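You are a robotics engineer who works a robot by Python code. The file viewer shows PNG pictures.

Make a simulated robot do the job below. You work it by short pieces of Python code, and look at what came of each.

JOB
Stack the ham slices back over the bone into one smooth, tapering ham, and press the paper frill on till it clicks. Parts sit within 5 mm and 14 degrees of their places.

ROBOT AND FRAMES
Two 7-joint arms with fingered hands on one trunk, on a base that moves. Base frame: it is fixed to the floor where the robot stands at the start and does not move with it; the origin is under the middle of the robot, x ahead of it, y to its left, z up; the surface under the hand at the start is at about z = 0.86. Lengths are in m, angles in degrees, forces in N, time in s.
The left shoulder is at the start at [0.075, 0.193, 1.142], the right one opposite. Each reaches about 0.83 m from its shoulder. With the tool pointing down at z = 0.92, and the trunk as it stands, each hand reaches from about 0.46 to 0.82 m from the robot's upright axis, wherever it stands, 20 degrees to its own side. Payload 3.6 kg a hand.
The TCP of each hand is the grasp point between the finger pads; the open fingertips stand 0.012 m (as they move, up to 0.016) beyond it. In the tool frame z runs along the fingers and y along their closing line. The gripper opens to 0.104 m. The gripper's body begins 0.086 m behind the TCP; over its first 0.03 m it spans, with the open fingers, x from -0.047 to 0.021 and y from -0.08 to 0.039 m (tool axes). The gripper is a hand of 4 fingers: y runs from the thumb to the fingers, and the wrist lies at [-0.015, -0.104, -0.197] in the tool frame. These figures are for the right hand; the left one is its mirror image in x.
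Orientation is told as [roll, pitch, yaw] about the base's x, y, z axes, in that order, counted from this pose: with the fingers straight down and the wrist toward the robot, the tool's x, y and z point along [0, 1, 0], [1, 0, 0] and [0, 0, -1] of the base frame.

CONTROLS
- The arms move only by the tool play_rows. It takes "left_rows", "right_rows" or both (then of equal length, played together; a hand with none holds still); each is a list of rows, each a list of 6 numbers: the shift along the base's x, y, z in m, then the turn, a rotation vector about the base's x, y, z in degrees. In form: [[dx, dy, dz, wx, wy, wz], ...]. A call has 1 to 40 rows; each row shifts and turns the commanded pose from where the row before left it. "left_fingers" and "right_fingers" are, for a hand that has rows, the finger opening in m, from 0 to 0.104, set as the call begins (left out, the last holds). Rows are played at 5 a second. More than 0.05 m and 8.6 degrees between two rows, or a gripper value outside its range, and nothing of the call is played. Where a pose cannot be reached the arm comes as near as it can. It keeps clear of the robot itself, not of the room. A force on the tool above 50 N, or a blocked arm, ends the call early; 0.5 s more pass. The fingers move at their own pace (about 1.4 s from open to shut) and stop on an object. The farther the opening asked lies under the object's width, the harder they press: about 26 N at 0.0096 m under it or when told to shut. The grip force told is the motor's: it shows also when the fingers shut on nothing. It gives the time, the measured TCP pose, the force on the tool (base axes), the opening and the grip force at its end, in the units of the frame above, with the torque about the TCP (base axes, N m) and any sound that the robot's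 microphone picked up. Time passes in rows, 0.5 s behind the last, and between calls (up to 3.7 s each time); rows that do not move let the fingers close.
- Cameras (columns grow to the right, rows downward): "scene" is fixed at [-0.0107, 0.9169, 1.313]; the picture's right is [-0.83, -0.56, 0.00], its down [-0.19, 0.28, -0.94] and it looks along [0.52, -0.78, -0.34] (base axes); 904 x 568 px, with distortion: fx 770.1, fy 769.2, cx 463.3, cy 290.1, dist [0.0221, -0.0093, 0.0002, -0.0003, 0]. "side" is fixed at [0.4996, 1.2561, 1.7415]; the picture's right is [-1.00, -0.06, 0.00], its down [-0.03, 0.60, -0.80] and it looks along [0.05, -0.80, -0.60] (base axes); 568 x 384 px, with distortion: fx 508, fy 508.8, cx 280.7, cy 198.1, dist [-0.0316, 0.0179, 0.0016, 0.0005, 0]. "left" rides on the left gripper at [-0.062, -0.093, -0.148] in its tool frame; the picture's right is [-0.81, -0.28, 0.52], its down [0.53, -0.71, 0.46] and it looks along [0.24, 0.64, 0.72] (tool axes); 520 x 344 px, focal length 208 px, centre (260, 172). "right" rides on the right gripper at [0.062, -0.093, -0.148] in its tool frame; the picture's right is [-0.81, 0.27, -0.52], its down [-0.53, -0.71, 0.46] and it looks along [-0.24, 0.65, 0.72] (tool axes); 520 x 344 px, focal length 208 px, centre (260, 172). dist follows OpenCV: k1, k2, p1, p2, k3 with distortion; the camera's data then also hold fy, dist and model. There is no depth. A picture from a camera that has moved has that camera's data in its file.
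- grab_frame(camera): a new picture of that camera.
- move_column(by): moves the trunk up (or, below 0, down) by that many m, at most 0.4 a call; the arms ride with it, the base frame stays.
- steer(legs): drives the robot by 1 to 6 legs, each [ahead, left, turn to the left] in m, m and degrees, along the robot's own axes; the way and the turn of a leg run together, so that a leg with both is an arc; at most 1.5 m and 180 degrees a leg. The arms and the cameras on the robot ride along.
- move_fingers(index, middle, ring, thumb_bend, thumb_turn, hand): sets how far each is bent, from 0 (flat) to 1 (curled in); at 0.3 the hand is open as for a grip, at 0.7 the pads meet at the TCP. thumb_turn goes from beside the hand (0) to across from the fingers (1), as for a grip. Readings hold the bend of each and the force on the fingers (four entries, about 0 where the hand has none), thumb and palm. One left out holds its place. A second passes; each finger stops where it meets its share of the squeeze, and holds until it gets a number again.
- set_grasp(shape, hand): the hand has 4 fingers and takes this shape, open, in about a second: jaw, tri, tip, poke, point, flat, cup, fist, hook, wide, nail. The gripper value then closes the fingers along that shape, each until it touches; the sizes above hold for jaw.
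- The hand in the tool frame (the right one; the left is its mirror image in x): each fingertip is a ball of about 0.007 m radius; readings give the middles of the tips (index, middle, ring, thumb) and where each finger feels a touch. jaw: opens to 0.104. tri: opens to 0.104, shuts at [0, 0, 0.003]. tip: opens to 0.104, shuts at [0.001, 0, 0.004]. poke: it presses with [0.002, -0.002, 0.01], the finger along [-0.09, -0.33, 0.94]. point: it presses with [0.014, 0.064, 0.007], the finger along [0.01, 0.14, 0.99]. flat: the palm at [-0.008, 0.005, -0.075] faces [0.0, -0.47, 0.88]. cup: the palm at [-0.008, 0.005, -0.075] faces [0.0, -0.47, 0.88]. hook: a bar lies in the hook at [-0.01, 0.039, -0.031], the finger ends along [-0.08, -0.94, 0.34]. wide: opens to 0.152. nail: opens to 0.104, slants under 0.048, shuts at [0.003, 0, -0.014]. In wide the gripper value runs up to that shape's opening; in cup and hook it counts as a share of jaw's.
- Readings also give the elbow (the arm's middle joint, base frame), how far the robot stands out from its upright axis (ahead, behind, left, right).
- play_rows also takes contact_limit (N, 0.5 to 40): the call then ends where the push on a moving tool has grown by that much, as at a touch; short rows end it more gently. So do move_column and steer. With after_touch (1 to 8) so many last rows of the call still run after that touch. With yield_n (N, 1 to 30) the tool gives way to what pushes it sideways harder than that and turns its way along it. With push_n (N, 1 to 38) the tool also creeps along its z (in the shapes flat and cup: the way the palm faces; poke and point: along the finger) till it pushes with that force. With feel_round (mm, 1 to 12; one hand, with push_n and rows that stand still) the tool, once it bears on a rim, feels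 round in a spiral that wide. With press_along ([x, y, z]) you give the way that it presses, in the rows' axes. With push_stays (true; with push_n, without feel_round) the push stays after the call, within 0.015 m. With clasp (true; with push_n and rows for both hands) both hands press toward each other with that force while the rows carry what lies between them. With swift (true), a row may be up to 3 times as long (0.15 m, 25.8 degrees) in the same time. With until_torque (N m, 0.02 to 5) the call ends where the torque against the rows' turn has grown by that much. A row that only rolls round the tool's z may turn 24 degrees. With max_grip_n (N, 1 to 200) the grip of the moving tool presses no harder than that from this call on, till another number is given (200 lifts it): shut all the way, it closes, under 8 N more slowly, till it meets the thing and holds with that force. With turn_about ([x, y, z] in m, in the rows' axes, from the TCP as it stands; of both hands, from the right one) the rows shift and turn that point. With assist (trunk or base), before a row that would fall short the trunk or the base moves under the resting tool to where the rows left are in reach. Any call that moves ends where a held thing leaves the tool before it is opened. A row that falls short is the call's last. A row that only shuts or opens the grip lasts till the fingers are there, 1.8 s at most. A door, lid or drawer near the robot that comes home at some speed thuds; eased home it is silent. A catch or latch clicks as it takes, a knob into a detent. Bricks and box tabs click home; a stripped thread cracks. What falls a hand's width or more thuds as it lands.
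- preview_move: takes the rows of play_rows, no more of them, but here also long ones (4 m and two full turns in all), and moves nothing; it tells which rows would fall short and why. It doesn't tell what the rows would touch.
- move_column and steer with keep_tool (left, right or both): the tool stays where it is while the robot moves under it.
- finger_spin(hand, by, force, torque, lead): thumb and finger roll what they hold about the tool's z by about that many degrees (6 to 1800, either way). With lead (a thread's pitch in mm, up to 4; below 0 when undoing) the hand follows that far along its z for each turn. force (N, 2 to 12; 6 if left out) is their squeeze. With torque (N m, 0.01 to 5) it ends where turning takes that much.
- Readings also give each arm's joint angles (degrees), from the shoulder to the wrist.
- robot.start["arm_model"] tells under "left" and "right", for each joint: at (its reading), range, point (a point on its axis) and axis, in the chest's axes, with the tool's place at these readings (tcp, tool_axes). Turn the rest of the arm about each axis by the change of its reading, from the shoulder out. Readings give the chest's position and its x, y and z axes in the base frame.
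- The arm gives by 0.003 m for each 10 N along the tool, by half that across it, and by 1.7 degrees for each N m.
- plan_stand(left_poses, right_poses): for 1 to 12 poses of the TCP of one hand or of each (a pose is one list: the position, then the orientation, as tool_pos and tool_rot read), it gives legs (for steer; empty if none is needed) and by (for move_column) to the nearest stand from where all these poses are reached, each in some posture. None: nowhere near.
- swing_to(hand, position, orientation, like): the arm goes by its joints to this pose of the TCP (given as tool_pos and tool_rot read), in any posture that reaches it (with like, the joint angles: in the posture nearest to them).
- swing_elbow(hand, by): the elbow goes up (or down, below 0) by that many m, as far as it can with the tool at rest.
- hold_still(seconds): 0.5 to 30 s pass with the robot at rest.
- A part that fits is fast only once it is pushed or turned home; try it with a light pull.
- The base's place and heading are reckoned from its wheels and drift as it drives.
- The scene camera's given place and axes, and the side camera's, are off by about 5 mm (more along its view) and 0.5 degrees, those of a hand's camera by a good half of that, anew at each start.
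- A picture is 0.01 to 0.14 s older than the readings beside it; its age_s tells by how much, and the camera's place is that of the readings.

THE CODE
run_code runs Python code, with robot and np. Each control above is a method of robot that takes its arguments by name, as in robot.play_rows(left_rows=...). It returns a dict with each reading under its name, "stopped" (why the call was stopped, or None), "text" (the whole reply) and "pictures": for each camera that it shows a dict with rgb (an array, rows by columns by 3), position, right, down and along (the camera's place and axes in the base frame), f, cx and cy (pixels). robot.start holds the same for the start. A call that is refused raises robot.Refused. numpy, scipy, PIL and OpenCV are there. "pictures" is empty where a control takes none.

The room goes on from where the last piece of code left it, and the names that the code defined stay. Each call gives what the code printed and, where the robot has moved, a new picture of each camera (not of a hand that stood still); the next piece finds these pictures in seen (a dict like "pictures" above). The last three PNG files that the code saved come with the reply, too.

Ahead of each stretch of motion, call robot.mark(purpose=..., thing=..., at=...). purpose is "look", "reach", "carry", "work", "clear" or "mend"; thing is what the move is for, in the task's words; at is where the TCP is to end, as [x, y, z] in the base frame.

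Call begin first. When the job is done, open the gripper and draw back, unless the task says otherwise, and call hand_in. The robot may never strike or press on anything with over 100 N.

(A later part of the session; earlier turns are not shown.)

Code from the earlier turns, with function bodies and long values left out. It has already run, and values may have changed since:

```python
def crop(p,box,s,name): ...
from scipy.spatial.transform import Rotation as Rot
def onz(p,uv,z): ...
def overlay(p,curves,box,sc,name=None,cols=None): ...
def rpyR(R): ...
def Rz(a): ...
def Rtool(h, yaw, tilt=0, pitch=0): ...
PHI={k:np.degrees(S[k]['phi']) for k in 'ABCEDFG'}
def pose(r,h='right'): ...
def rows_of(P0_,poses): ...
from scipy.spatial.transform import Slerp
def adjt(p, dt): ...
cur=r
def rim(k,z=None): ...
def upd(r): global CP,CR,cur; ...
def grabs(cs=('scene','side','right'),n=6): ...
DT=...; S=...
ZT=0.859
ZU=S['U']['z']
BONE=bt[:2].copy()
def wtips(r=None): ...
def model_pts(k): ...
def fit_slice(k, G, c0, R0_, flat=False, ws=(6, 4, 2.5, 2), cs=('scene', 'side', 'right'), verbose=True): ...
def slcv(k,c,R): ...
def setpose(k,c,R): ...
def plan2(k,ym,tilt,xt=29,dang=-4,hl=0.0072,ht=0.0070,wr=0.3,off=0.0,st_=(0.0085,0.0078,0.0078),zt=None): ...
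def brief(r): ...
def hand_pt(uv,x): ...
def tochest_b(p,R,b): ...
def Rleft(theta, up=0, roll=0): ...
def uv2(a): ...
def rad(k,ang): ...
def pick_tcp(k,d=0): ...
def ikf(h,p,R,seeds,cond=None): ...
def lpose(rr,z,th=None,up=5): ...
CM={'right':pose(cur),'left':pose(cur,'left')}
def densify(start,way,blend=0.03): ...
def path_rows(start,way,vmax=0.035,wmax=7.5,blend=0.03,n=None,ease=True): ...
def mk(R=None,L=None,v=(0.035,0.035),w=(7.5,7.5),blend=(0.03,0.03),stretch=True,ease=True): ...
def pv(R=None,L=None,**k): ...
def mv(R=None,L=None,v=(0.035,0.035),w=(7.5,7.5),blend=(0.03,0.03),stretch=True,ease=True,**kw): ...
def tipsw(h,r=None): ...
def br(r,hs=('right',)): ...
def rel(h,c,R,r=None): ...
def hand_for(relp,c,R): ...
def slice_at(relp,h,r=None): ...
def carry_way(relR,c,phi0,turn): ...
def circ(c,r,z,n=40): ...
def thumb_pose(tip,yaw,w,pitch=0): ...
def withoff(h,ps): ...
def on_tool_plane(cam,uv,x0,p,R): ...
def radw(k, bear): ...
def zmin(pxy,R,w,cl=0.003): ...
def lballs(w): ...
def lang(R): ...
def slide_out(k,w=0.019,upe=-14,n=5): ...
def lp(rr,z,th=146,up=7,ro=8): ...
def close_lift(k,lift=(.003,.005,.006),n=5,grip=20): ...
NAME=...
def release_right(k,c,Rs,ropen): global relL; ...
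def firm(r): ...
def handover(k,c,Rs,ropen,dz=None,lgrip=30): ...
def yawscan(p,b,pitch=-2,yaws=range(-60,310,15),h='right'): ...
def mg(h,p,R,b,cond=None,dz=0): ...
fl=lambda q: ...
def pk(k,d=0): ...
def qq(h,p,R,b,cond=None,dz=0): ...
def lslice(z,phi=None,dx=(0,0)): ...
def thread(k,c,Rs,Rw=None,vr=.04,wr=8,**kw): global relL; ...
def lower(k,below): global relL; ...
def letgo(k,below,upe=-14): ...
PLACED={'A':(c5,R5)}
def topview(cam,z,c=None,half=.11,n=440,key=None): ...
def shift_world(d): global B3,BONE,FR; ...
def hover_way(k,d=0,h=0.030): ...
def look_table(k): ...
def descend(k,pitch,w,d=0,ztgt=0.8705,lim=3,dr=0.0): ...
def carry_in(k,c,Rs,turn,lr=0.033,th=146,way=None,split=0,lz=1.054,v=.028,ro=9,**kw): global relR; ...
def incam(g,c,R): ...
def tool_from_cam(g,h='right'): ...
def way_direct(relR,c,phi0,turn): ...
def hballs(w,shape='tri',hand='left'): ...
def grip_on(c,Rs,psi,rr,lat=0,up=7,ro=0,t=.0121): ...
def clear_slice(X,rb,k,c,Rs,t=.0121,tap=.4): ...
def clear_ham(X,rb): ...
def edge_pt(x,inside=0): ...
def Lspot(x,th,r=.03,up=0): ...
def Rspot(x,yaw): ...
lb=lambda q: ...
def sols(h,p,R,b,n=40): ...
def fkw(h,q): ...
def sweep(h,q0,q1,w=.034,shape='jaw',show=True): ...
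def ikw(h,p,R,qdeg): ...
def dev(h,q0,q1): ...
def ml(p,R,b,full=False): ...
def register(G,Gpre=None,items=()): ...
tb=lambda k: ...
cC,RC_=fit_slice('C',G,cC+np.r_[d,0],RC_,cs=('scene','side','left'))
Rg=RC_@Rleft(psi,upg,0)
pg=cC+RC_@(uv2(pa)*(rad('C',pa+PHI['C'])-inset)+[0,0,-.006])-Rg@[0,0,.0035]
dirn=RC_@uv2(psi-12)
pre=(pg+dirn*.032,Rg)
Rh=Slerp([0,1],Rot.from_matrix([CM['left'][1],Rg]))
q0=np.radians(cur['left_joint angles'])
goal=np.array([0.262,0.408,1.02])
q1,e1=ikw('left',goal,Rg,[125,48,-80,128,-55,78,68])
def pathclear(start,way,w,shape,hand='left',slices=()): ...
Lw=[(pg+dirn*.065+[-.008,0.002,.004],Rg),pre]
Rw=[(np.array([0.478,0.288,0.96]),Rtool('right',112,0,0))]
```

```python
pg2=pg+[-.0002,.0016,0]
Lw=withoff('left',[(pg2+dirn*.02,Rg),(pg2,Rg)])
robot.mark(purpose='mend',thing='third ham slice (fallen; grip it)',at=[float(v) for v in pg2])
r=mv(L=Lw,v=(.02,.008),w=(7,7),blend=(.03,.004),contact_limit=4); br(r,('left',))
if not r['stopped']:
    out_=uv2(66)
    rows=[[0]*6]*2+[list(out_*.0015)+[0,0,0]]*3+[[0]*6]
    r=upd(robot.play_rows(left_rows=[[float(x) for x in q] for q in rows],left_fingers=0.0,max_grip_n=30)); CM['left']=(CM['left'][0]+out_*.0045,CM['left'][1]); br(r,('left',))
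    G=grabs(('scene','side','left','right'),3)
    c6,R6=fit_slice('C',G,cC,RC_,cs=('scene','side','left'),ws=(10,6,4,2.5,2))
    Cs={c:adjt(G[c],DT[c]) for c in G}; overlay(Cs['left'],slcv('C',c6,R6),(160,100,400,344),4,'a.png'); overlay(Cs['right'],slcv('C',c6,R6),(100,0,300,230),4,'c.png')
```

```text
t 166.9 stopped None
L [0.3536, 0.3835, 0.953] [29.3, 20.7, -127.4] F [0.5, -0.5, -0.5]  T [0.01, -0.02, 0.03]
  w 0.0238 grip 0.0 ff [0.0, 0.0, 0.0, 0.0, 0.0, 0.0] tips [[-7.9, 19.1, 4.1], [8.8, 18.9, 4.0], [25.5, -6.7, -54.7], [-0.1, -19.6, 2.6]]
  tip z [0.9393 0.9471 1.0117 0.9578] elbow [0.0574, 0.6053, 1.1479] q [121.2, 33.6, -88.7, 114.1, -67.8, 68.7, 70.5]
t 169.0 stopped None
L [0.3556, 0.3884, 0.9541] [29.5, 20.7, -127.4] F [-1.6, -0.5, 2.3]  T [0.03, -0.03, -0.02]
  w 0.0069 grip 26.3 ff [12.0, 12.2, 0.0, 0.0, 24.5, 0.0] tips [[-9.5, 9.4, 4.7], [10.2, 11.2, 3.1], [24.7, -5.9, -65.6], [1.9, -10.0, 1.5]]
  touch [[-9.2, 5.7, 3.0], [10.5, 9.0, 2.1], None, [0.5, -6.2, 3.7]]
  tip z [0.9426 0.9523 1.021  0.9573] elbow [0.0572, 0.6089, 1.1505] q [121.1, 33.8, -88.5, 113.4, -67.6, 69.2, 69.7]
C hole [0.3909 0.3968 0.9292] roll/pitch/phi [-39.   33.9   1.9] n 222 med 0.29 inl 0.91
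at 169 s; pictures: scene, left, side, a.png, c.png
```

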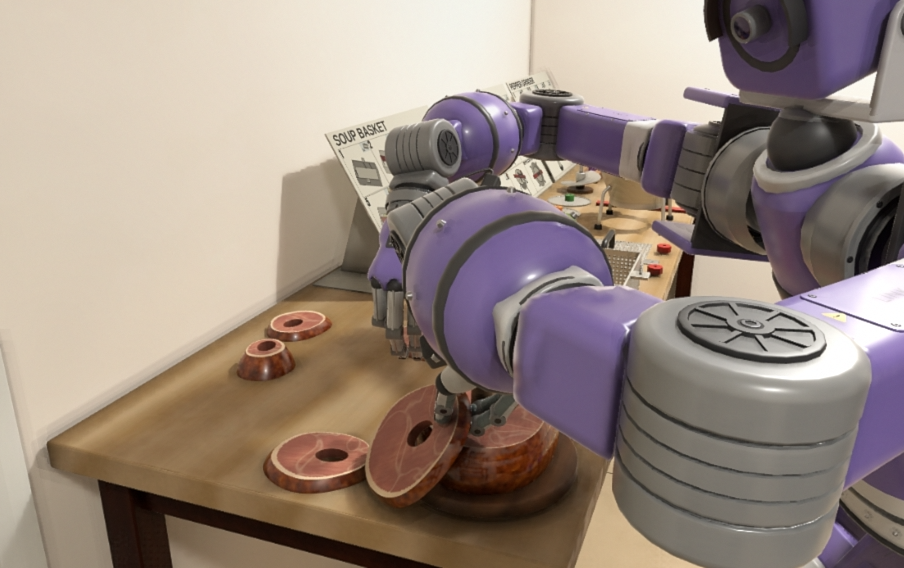

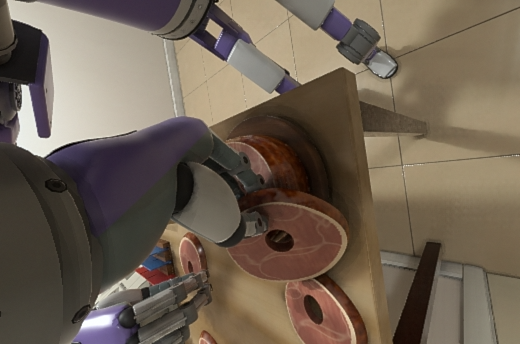

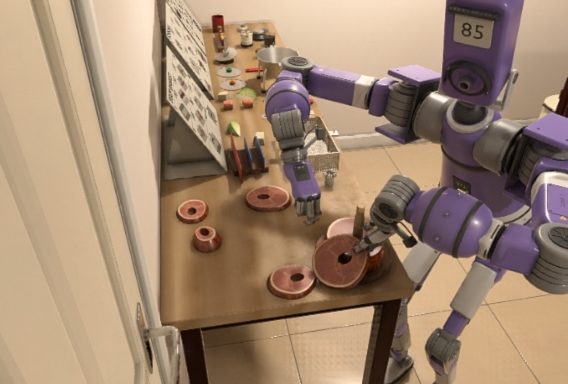

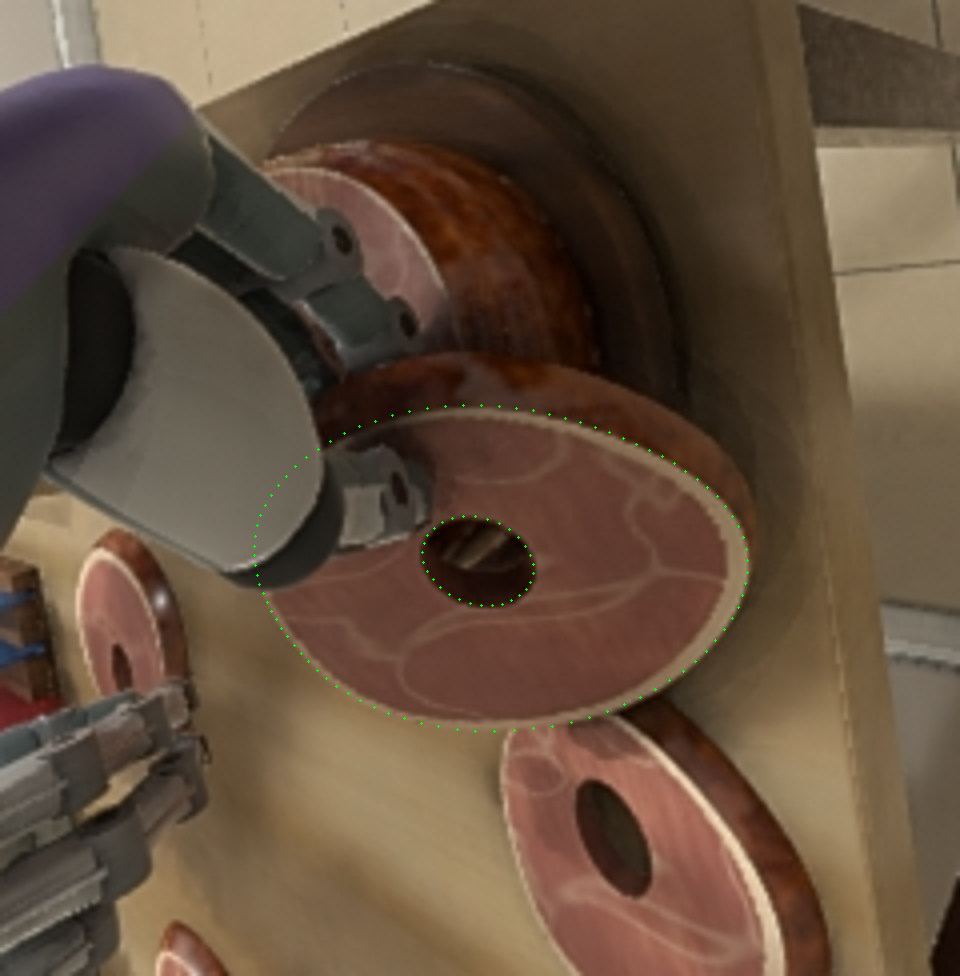

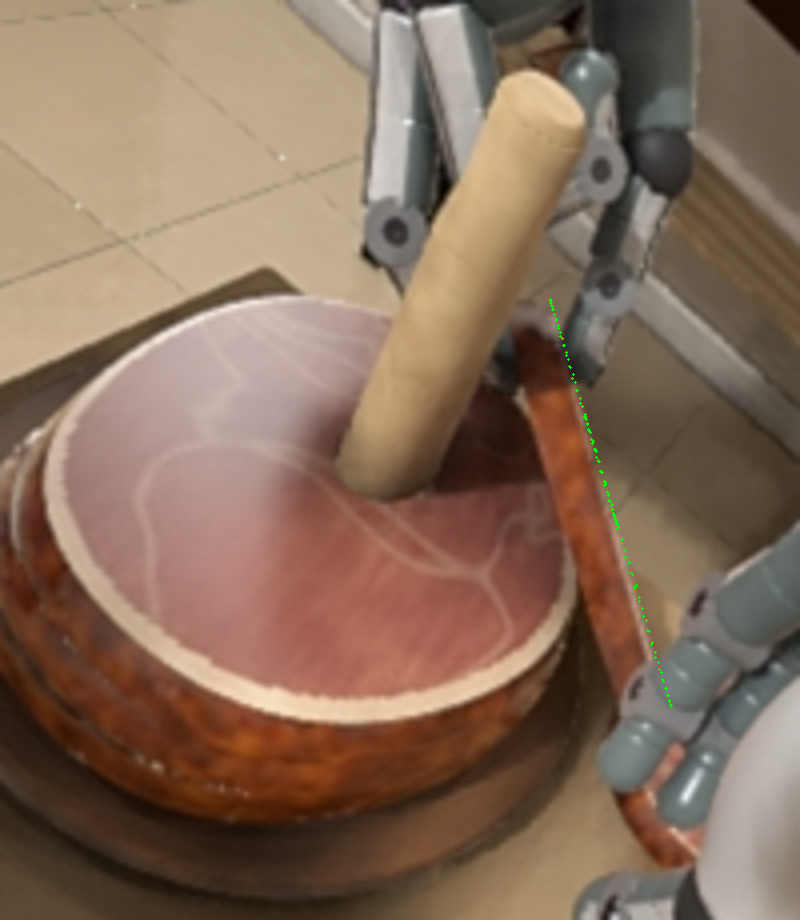

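```python
def padinfo(k,c,Rs,h='left'):
    for nm,x in zip(('index','middle','ring','thumb'),tipsw(h)):
        y=Rs.T@(x-c); a=np.degrees(np.arctan2(y[1],y[0]))%360; rr=np.hypot(*y[:2]); print('  ',nm,'angle',round(a),'r',round(rr*1e3,1),'inside top rim',round((rad(k,a+PHI[k])-rr)*1e3,1),'n',round(y[2]*1e3,1))
    print('   hand in slice frame (psi,up,roll)',np.round(lang(Rs.T@pose(cur,h)[1]),1))
c7,R7=fit_slice('C',G,c6,R6,cs=('left',)); padinfo('C',c7,R7)
p,R=CM['left']
Lw=[(p+out_*.006+[0,0,.012],R),(p+out_*.016+[-.004,0,.045],R)]
robot.mark(purpose='mend',thing='third ham slice (fallen; lift it)',at=[float(v) for v in Lw[-1][0]])
r=mv(L=Lw,v=(.02,.012),w=(7,7),blend=(.03,.006)); br(r,('left',))
G=grabs(('scene','side','left','right'),3)
rl=rel('left',c7,R7) ; c8,R8=fit_slice('C',G,c7+Lw[-1][0]-p,R7,cs=('left',),ws=(20,14,10,6,4,2.5,2)); padinfo('C',c8,R8)
Cs={c:adjt(G[c],DT[c]) for c in G}; overlay(Cs['left'],slcv('C',c8,R8),(160,100,400,344),4,'a.png')
cB,RB=fit_slice('B',G,*PLACED['B'],flat=True,cs=('right',),ws=(8,6,4,2.5,2)); overlay(Cs['right'],slcv('B',cB,RB),(60,0,300,230),4,'c.png')
```

```text
C hole [0.3914 0.3969 0.9294] roll/pitch/phi [-38.7  34.8   2.8] n 75 med 0.19 inl 1.0
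   index angle 176 r 44.1 inside top rim 9.3 n -15.8
   middle angle 201 r 45.3 inside top rim 8.6 n -14.9
   ring angle 201 r 105.8 inside top rim -51.9 n 24.6
   thumb angle 187 r 39.4 inside top rim 14.4 n 4.7
   hand in slice frame (psi,up,roll) [-171.   -18.6   -6.4]
t 170.4 stopped None
L [0.3599, 0.4015, 0.9998] [29.2, 20.6, -127.4] F [0.6, -0.9, -1.5]  T [0.0, 0.05, 0.01]
  w 0.0063 grip 25.9 ff [13.9, 9.5, 0.1, 0.0, 21.9, 0.0] tips [[-7.6, 9.5, 4.4], [10.0, 10.2, 3.7], [25.3, -4.2, -65.2], [0.0, -10.3, 2.9]]
  touch [[-8.2, 4.3, 4.0], [9.3, 6.0, 2.4], None, [-0.1, -7.6, 4.1]]
  tip z [0.9894 0.9978 1.0661 1.0011] elbow [0.0573, 0.6072, 1.1689] q [124.8, 33.8, -84.6, 109.6, -61.9, 74.8, 68.3]
C hole [0.3923 0.411  0.9697] roll/pitch/phi [-51.3  41.8  -4.5] n 68 med 0.16 inl 0.97
   index angle 181 r 42.0 inside top rim 11.6 n -18.5
   middle angle 204 r 43.7 inside top rim 10.2 n -19.1
   ring angle 204 r 111.5 inside top rim -57.6 n 5.2
   thumb angle 191 r 40.1 inside top rim 13.8 n 1.3
   hand in slice frame (psi,up,roll) [-170.    -8.4    0.1]
B hole [0.3585 0.3328 0.9275] roll/pitch/phi [ -0.2  -0.1 -68.1] n 93 med 0.28 inl 0.9
at 170 s; pictures: scene, left, side, a.png, c.png
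```

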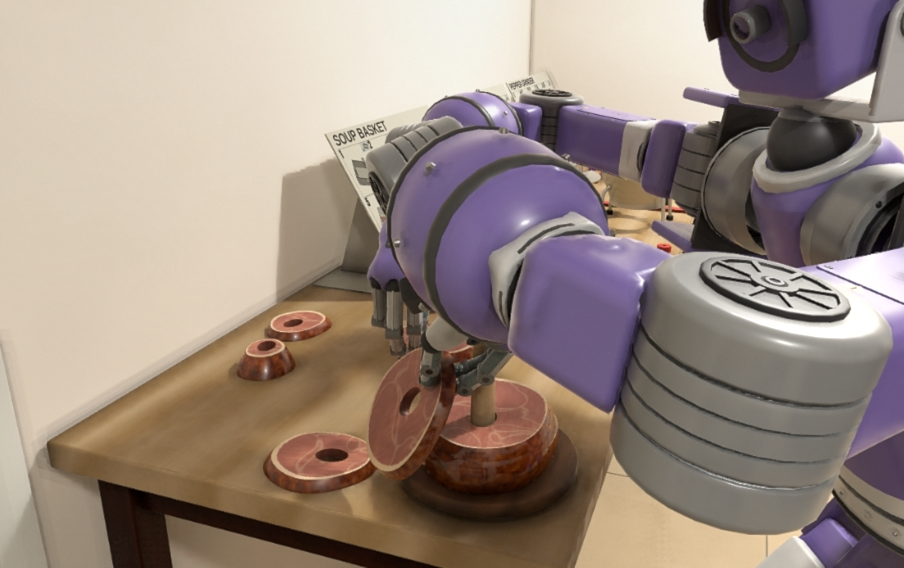

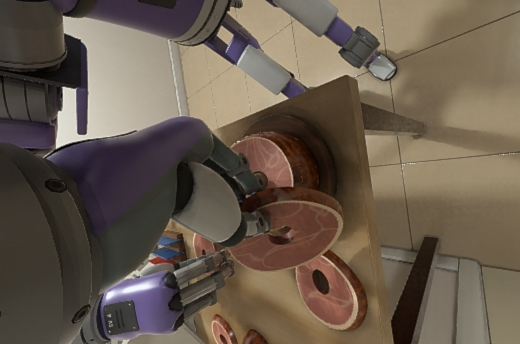

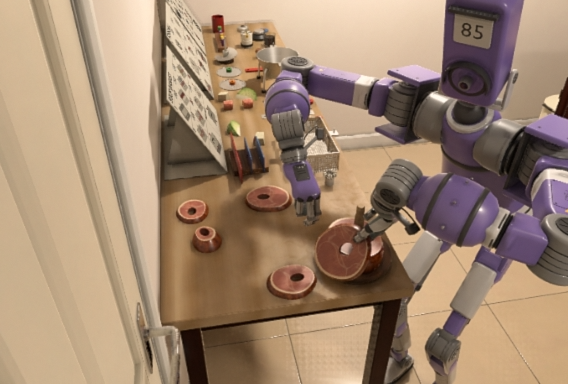

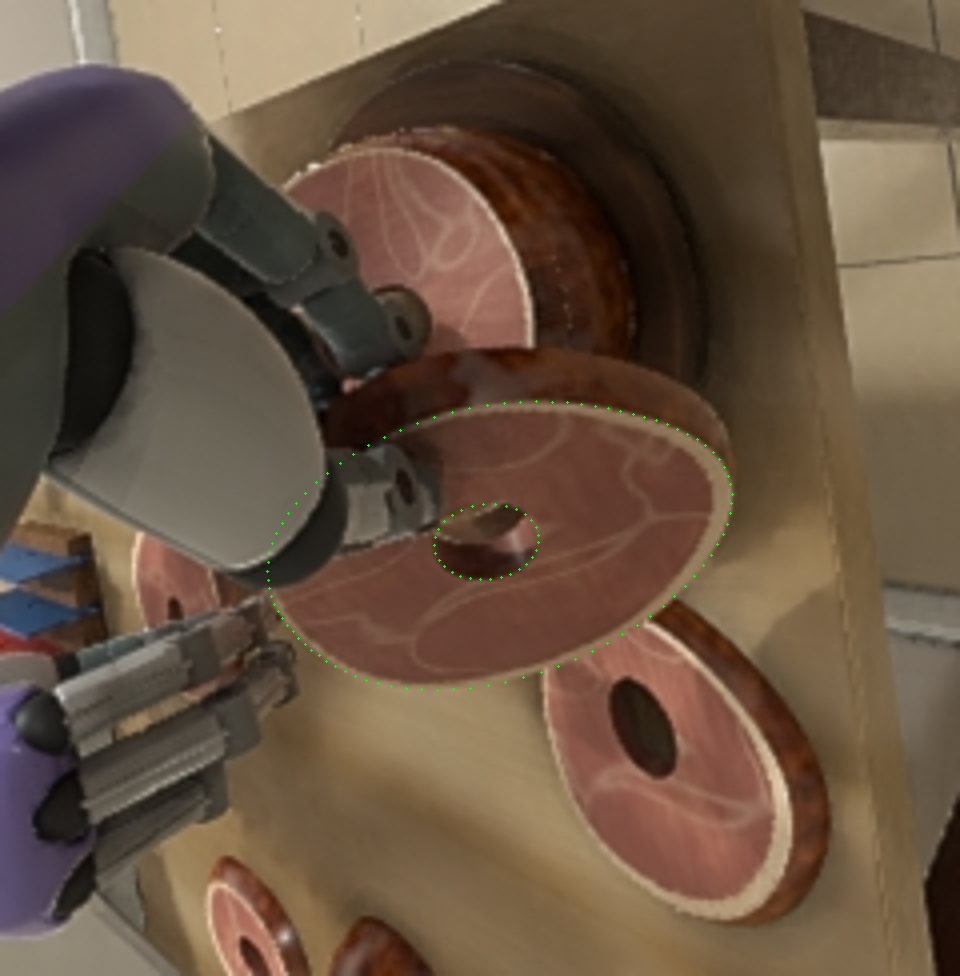

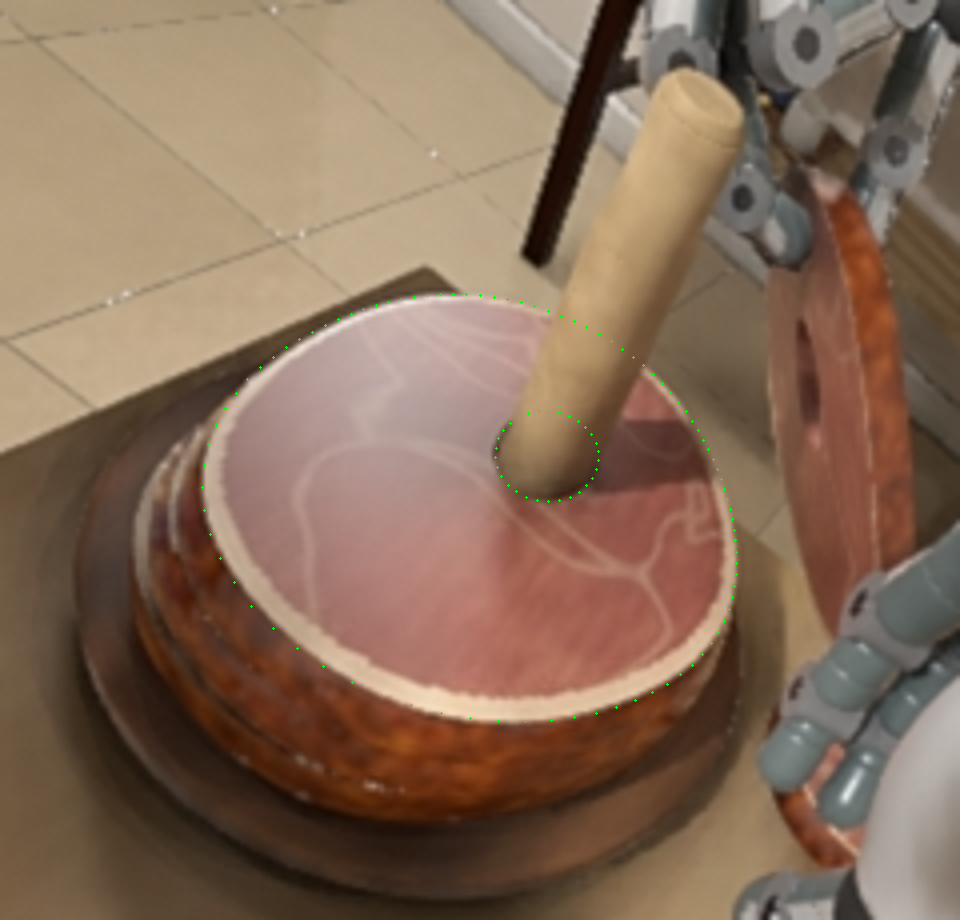

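```python
an=np.arange(10,80,5); print([(int(a),round((rad('B',a+PHI['B']+1)-rad('B',a+PHI['B']-1))/np.radians(2)*1e3,1),round(rad('B',a+PHI['B'])*1e3,1)) for a in an])
def rim_pt(k,c,phi,a,depth=.0025,tap=.42):
    f=lambda t:np.array(c[:2])+(rad(k,t+PHI[k])+depth*tap)*uv2(t+phi)[:2]
    p=f(a); t=f(a+1)-f(a-1); t/=np.linalg.norm(t); return p,np.array([t[1],-t[0]])
a0=42; rb=.0062*np.cos(np.radians(23))
p0,n0=rim_pt('B',cB,-68.1,a0); s0=p0+n0*rb
p1,n1=rim_pt('B',np.r_[BONE-n0*.0016,0],-76,a0+3); s1=p1+n1*rb
print(s0,n0,s1,s1-s0,(s1-s0)@n0)
Rn=Rtool('right',115,0,0); tipI=np.array([.0085,.017,.0035])
def ipose(xy,z): return np.array([*xy,z])-Rn@tipI,Rn
zt=.9275
Rw=[ipose(s0+n0*.012,zt+.012),ipose(s0+n0*.006,zt),ipose(s0,zt),ipose(s1,zt)]
print(pathclear(CM['right'],Rw[:2],.02,'tri','right',slices=[('C',c8,R8)]))
# thumb and middle finger against B at the end
for nm,t in (('thumb',[0,-.018,.003]),('middle',[-.009,.017,.004])):
    x=Rw[-1][0]+Rn@t; d_=x[:2]-BONE; print(nm,np.linalg.norm(d_)-rad('B',np.degrees(np.arctan2(d_[1],d_[0]))+76+PHI['B'])-.007)
```

```text
[(10, np.float64(-12.4), 88.1), (15, np.float64(-14.9), 86.9), (20, np.float64(-16.7), 85.5), (25, np.float64(-17.9), 84.0), (30, np.float64(-18.6), 82.4), (35, np.float64(-18.9), 80.8), (40, np.float64(-19.0), 79.1), (45, np.float64(-18.9), 77.5), (50, np.float64(-18.8), 75.8), (55, np.float64(-18.7), 74.2), (60, np.float64(-18.7), 72.6), (65, np.float64(-18.7), 70.9), (70, np.float64(-18.7), 69.3), (75, np.float64(-18.7), 67.7)]
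[0.4354 0.2965] [ 0.9757 -0.2193] [0.4304 0.2904] [-0.005  -0.0061] -0.0035523583463982988
{'bone': 49.3, 'stack': 3.4, 'board': 45.0, 'table': 61.0, 'C': 25.3}
thumb 0.03053329315973801
middle 0.012231491918221253
at 170 s; pictures: none, as the robot has not moved
```

```python
Rw[-1]=ipose(s1+n0*.0005,zt)
Rw2=withoff('right',Rw)
robot.mark(purpose='mend',thing='second ham slice (turn it back to its place)',at=[float(v) for v in Rw2[-1][0]])
rows=mk(R=Rw2[:2],v=(.012,.03),w=(4,6),blend=(.004,.02),ease=False)['right_rows']+rows_of(Rw2[1],[Rw2[2],((Rw2[2][0]+Rw2[3][0])/2,Rn),Rw2[3]])
r=upd(robot.play_rows(right_rows=rows,contact_limit=7)); CM['right']=pose(r,'right') if r['stopped'] else Rw2[-1]; br(r); print('wanted',Rw[-1][0])
G=grabs(('scene','side','left','right'),3)
cB,RB=fit_slice('B',G,cB,Rz(-73),flat=True,cs=('right',),ws=(8,6,4,2.5,2)); fit_slice('B',G,cB,RB,flat=True,cs=('scene','side'),ws=(4,2.5,2))
overlay(adjt(G['right'],DT['right']),slcv('B',cB,RB),(60,60,340,300),4,'c.png')
```

```text
t 173.1 stopped None
R [0.4466, 0.2787, 0.9311] [-0.5, -0.2, 115.2] F [3.4, 0.7, 4.0]  T [0.04, 0.03, -0.09]
  w 0.0187 grip 0.1 ff [5.4, 0.0, 0.0, 0.1, 0.1, 0.0] tips [[8.1, 14.9, 3.1], [-8.8, 16.6, 4.0], [-25.8, -7.2, -55.4], [-0.1, -17.9, 4.0]]
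  touch [[12.7, 20.7, 5.7], None, None, None]
  tip z [0.928  0.9272 0.9867 0.927 ] elbow [0.5166, -0.0987, 1.1451] q [124.2, 74.8, -97.9, 129.3, 100.4, -50.8, -21.0]
wanted [0.4458 0.2785 0.931 ]
B hole [0.3565 0.3352 0.9275] roll/pitch/phi [ -0.    0.  -68.7] n 81 med 0.39 inl 0.89
B hole [0.3574 0.333  0.9275] roll/pitch/phi [ -0.    0.  -67.1] n 126 med 0.29 inl 0.97
at 173 s; pictures: scene, right, side, c.png
```

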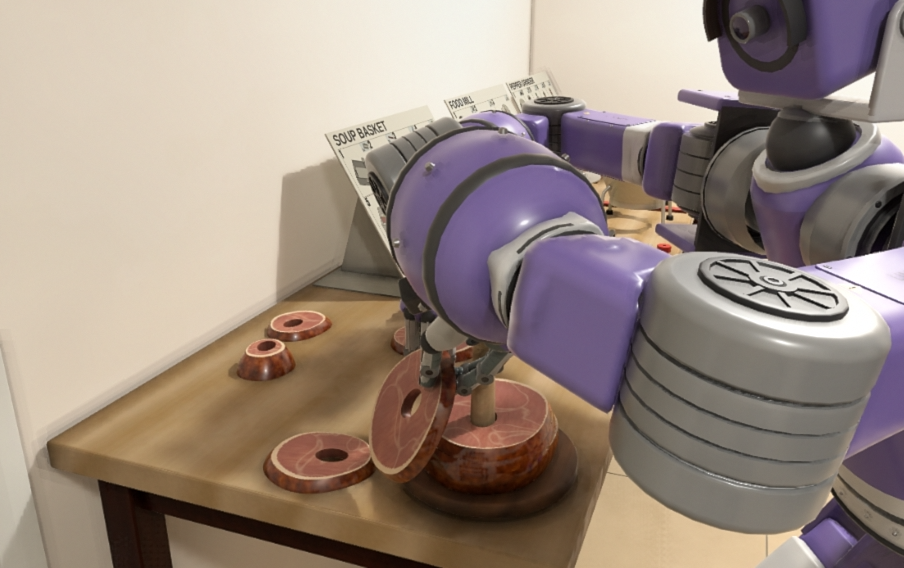

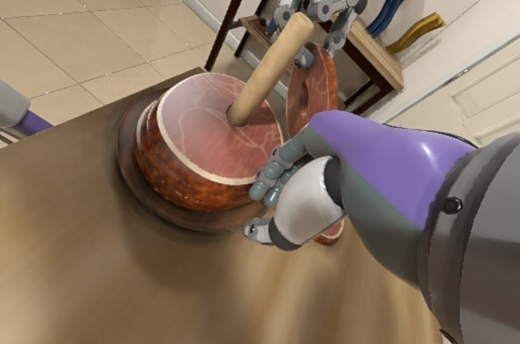

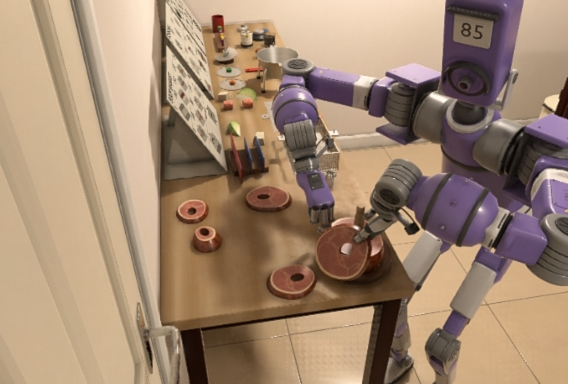

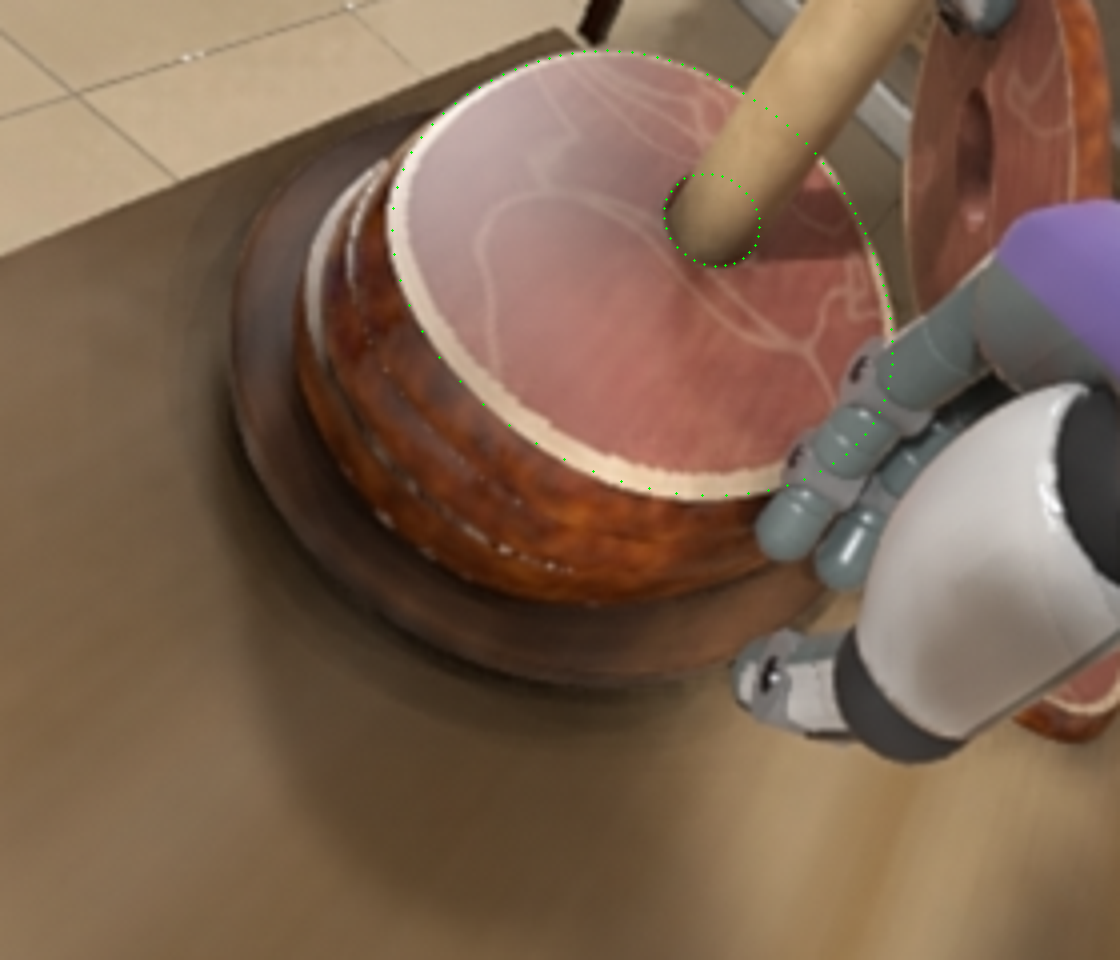

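```python
G=grabs(('scene','side','left','right'),6); Cr=adjt(G['right'],DT['right'])
dd=cB-np.array([0.3574,0.333,0.9275]); dd[2]=0; print(dd)
XU=rim('U')+dd
cvs=[XU[::3]]+[slcv('A',np.r_[BONE,ZU+.0121]+dd+[-.001,.001,0],Rz(a))[0] for a in (-76,-69,-62)]
overlay(Cr,cvs,(115,75,235,215),8,'a.png',cols=[(0,255,0),(0,255,255),(255,255,0),(255,0,255)])
crop(G['right'],(115,75,235,215),8,'b.png')
```

```text
[-0.0009  0.0022  0.    ]
at 173 s; pictures: a.png, b.png
```

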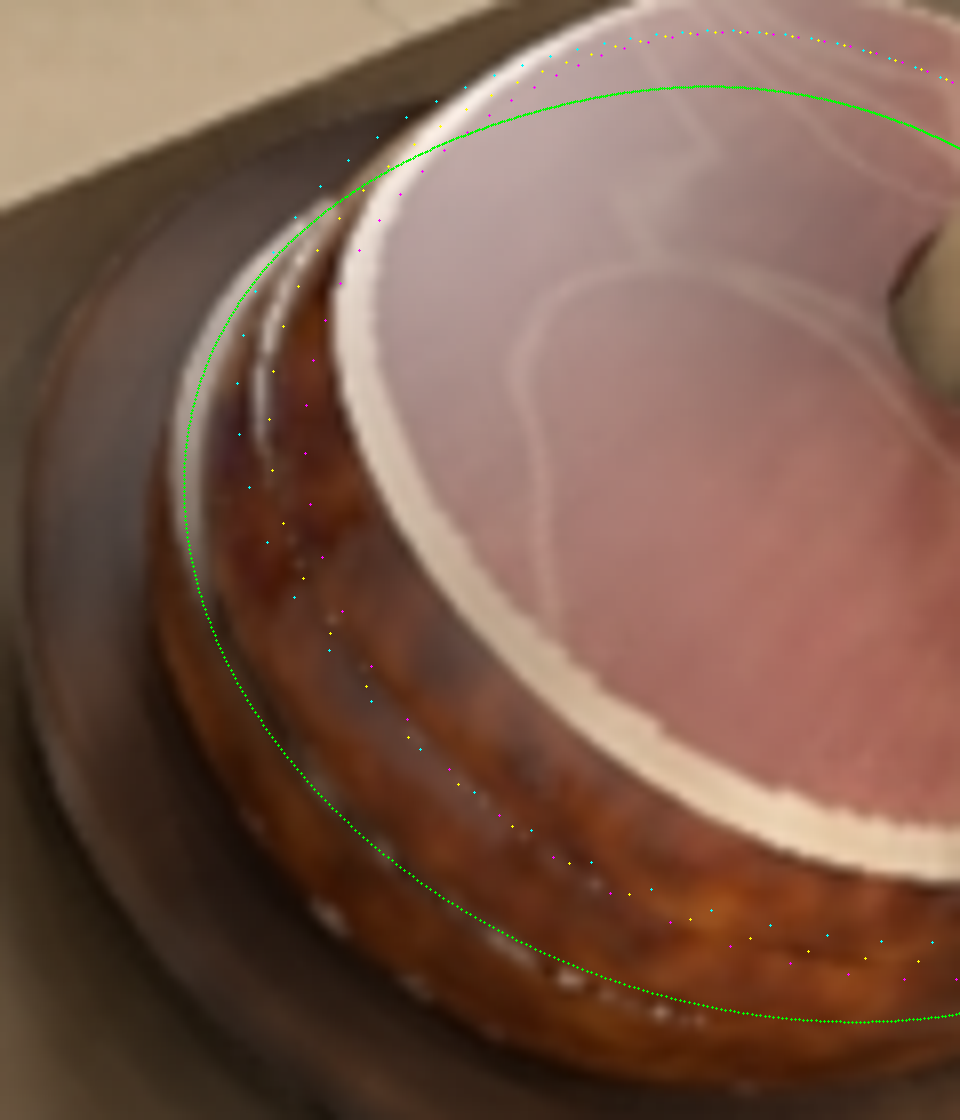

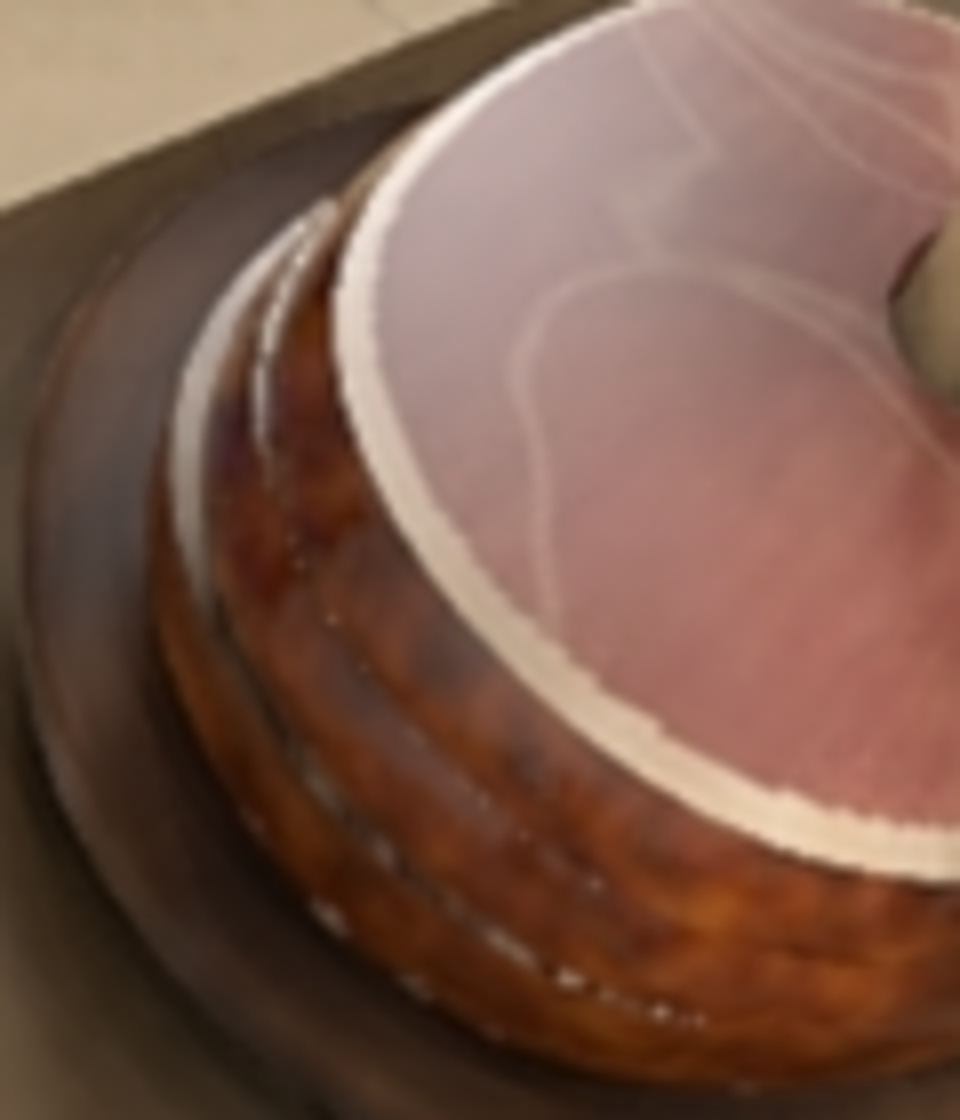

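```python
PLACED['B']=(np.array([0.3574,0.333,0.9275]),Rz(-67.5))
c8,R8=fit_slice('C',G,c8,R8,cs=('left',)); relL=rel('left',c8,R8)
def slice_pts(k,t=.0121):
    Xo,_=model_pts(k); out=[]
    for s in (1.09,.85,.6,.4): out.append(Xo[::3]*s+[0,0,-t])
    out.append(Xo[::3]); return np.vstack(out)
def slice_pathclear(k,relp,start,way,others=()):
    P_,RR_=densify(start,way,0.02); sp=slice_pts(k)@relp[1].T+relp[0]; out={}
    for p,R in list(zip(P_,RR_))[::max(1,len(P_)//40)]+[(P_[-1],RR_[-1])]:
        X=p+sp@R.as_matrix().T; o=clear_ham(X,np.zeros(len(X)))
        for kk,c,Rs in others: o[kk]=clear_slice(X,np.zeros(len(X)),kk,c,Rs,t=S[kk].get('t',.0121))
        for kk in o: out[kk]=min(out.get(kk,999),round(float(o[kk])*1e3,1))
    return out
PT=-77
Re=Rz(PT); sl=Slerp([0,1],Rot.from_matrix([R8,Re]))
Lw=[hand_for(relL,c8+[0,.004,.045],sl(.12).as_matrix()),hand_for(relL,np.array([.385,.405,1.075]),sl(.5).as_matrix()),hand_for(relL,np.array([.368,.36,1.078]),sl(.88).as_matrix()),hand_for(relL,np.array([*BONE,1.068]),Re)]
print('slice',slice_pathclear('C',relL,CM['left'],Lw),'hand',pathclear(CM['left'],Lw,.007,'tri'),lang(Lw[-1][1]))
hv=hover_way('E',0); hv=[(a,Rtool('right',PHI['E']+180,0,-1)) for a,b in hv]
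Rw=[(CM['right'][0]+np.r_[n0*.02,.012],Rn),(np.array([.53,.23,.96]),Rtool('right',85)),(np.array([.62,.125,.945]),Rtool('right',20)),hv[1]]
print(pathclear(CM['right'],Rw,.02,'tri','right'))
pv(R=Rw,L=Lw,v=(.035,.02),w=(8,6),blend=(.03,.03))
```

```text
C hole [0.3906 0.4114 0.9682] roll/pitch/phi [-52.   43.6  -5.6] n 70 med 0.2 inl 0.99
slice {'bone': 26.6, 'stack': 30.0, 'board': 20.2, 'table': 28.9} hand {'bone': 17.2, 'stack': 53.2, 'board': 105.0, 'table': 121.0} (np.float64(111.99786725896269), np.float64(-6.664620822181069), np.float64(-0.23955187867447347))
{'bone': 40.2, 'stack': -3.5, 'board': 44.2, 'table': 31.3}
rows 20 | ['every row is in reach']
at 173 s; pictures: scene, side
```

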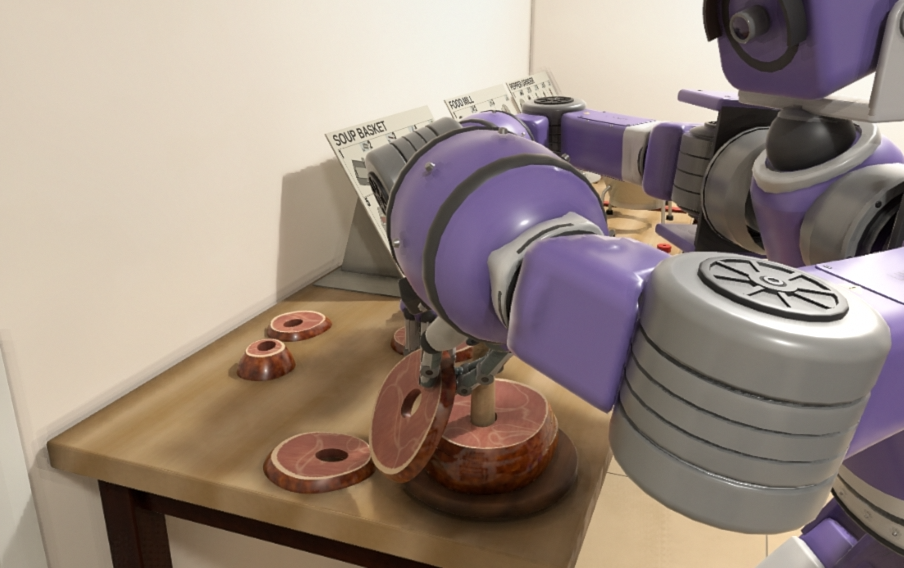

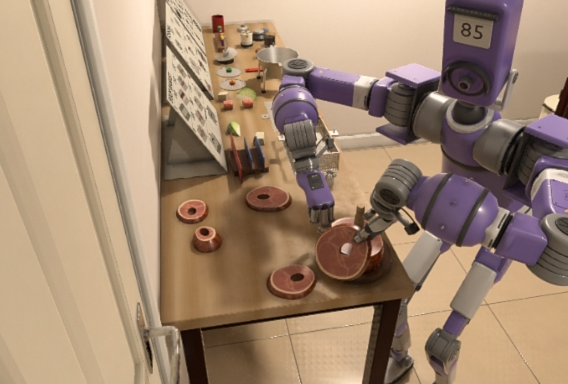

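```python
print('rack corner',onz(adjt(G['scene'],DT['scene']),[(418,313),(489,310)],ZT))
robot.mark(purpose='carry',thing=NAME['C']+' over the bone (right hand goes to the next slice)',at=[float(v) for v in Lw[-1][0]])
r=mv(R=Rw,L=Lw,v=(.035,.02),w=(8,6),blend=(.03,.03),right_fingers=.042); br(r,('left','right'))
G=grabs(('scene','side','left','right'),3)
c9,R9=fit_slice('C',G,*slice_at(relL,'left'),cs=('left',),ws=(16,12,8,6,4,2.5,2)); padinfo('C',c9,R9)
c10,R10=fit_slice('C',G,c9,R9,cs=('scene','side')); c11,R11=fit_slice('C',G,c9,R9,cs=('scene','side','left'))
overlay(adjt(G['left'],DT['left']),slcv('C',c9,R9)+slcv('B',*PLACED['B'])+[circ(BONE,.008,1.0316,20)],(160,80,400,344),4,'a.png')
overlay(adjt(G['side'],DT['side']),slcv('C',c10,R10),(300,150,440,300),6,'b.png')
```

```text
rack corner [[ 0.6864  0.0122  0.859 ]
 [ 0.6007 -0.0638  0.859 ]]
t 177.6 stopped None
L [0.3402, 0.3721, 1.0598] [1.2, 83.3, 113.4] F [0.3, -0.9, -2.0]  T [0.11, 0.05, -0.03]
  w 0.0048 grip 25.7 ff [12.3, 14.0, 0.1, 0.0, 24.8, 0.0] tips [[-14.1, 5.4, 3.2], [5.9, 12.5, 3.1], [25.3, -4.2, -65.2], [2.4, -11.7, 2.9]]
  touch [[-12.9, 1.4, 2.6], [8.4, 8.8, 4.5], None, [0.4, -5.7, 2.0]]
  tip z [1.054  1.047  1.0716 1.0711] elbow [-0.0021, 0.6205, 1.0882] q [105.4, 44.0, -62.1, 114.9, -61.2, 75.7, -42.5]
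R [0.6384, 0.1, 0.9002] [0.0, -1.1, 6.8] F [-0.4, -0.6, -0.2]  T [-0.03, -0.01, 0.01]
  w 0.0412 grip 0.0 ff [0.0, 0.0, 0.0, 0.0, 0.1, 0.0] tips [[9.0, 28.6, 3.7], [-8.5, 28.1, 3.9], [-25.8, -7.2, -55.4], [0.5, -28.6, 3.2]]
  tip z [0.897  0.8968 0.9555 0.8965] elbow [0.4453, -0.1986, 1.1299] q [123.3, 98.0, -101.7, 130.8, 46.4, -73.1, 78.6]
C hole [0.36   0.3329 1.0587] roll/pitch/phi [ 17.1  11.9 -69.6] n 87 med 0.11 inl 1.0
   index angle 173 r 40.0 inside top rim 13.3 n -15.3
   middle angle 203 r 41.8 inside top rim 12.1 n -16.0
   ring angle 197 r 112.5 inside top rim -58.7 n 0.4
   thumb angle 188 r 41.4 inside top rim 12.4 n 5.9
   hand in slice frame (psi,up,roll) [-176.8    4.5  -17.7]
C hole [0.3577 0.3004 1.0337] roll/pitch/phi [ 16.9   9.3 -63.8] n 82 med 0.11 inl 0.96
C hole [0.3603 0.3312 1.0576] roll/pitch/phi [ 17.2  11.5 -68.5] n 170 med 0.27 inl 0.96
at 178 s; pictures: scene, right, left, side, a.png, b.png
```

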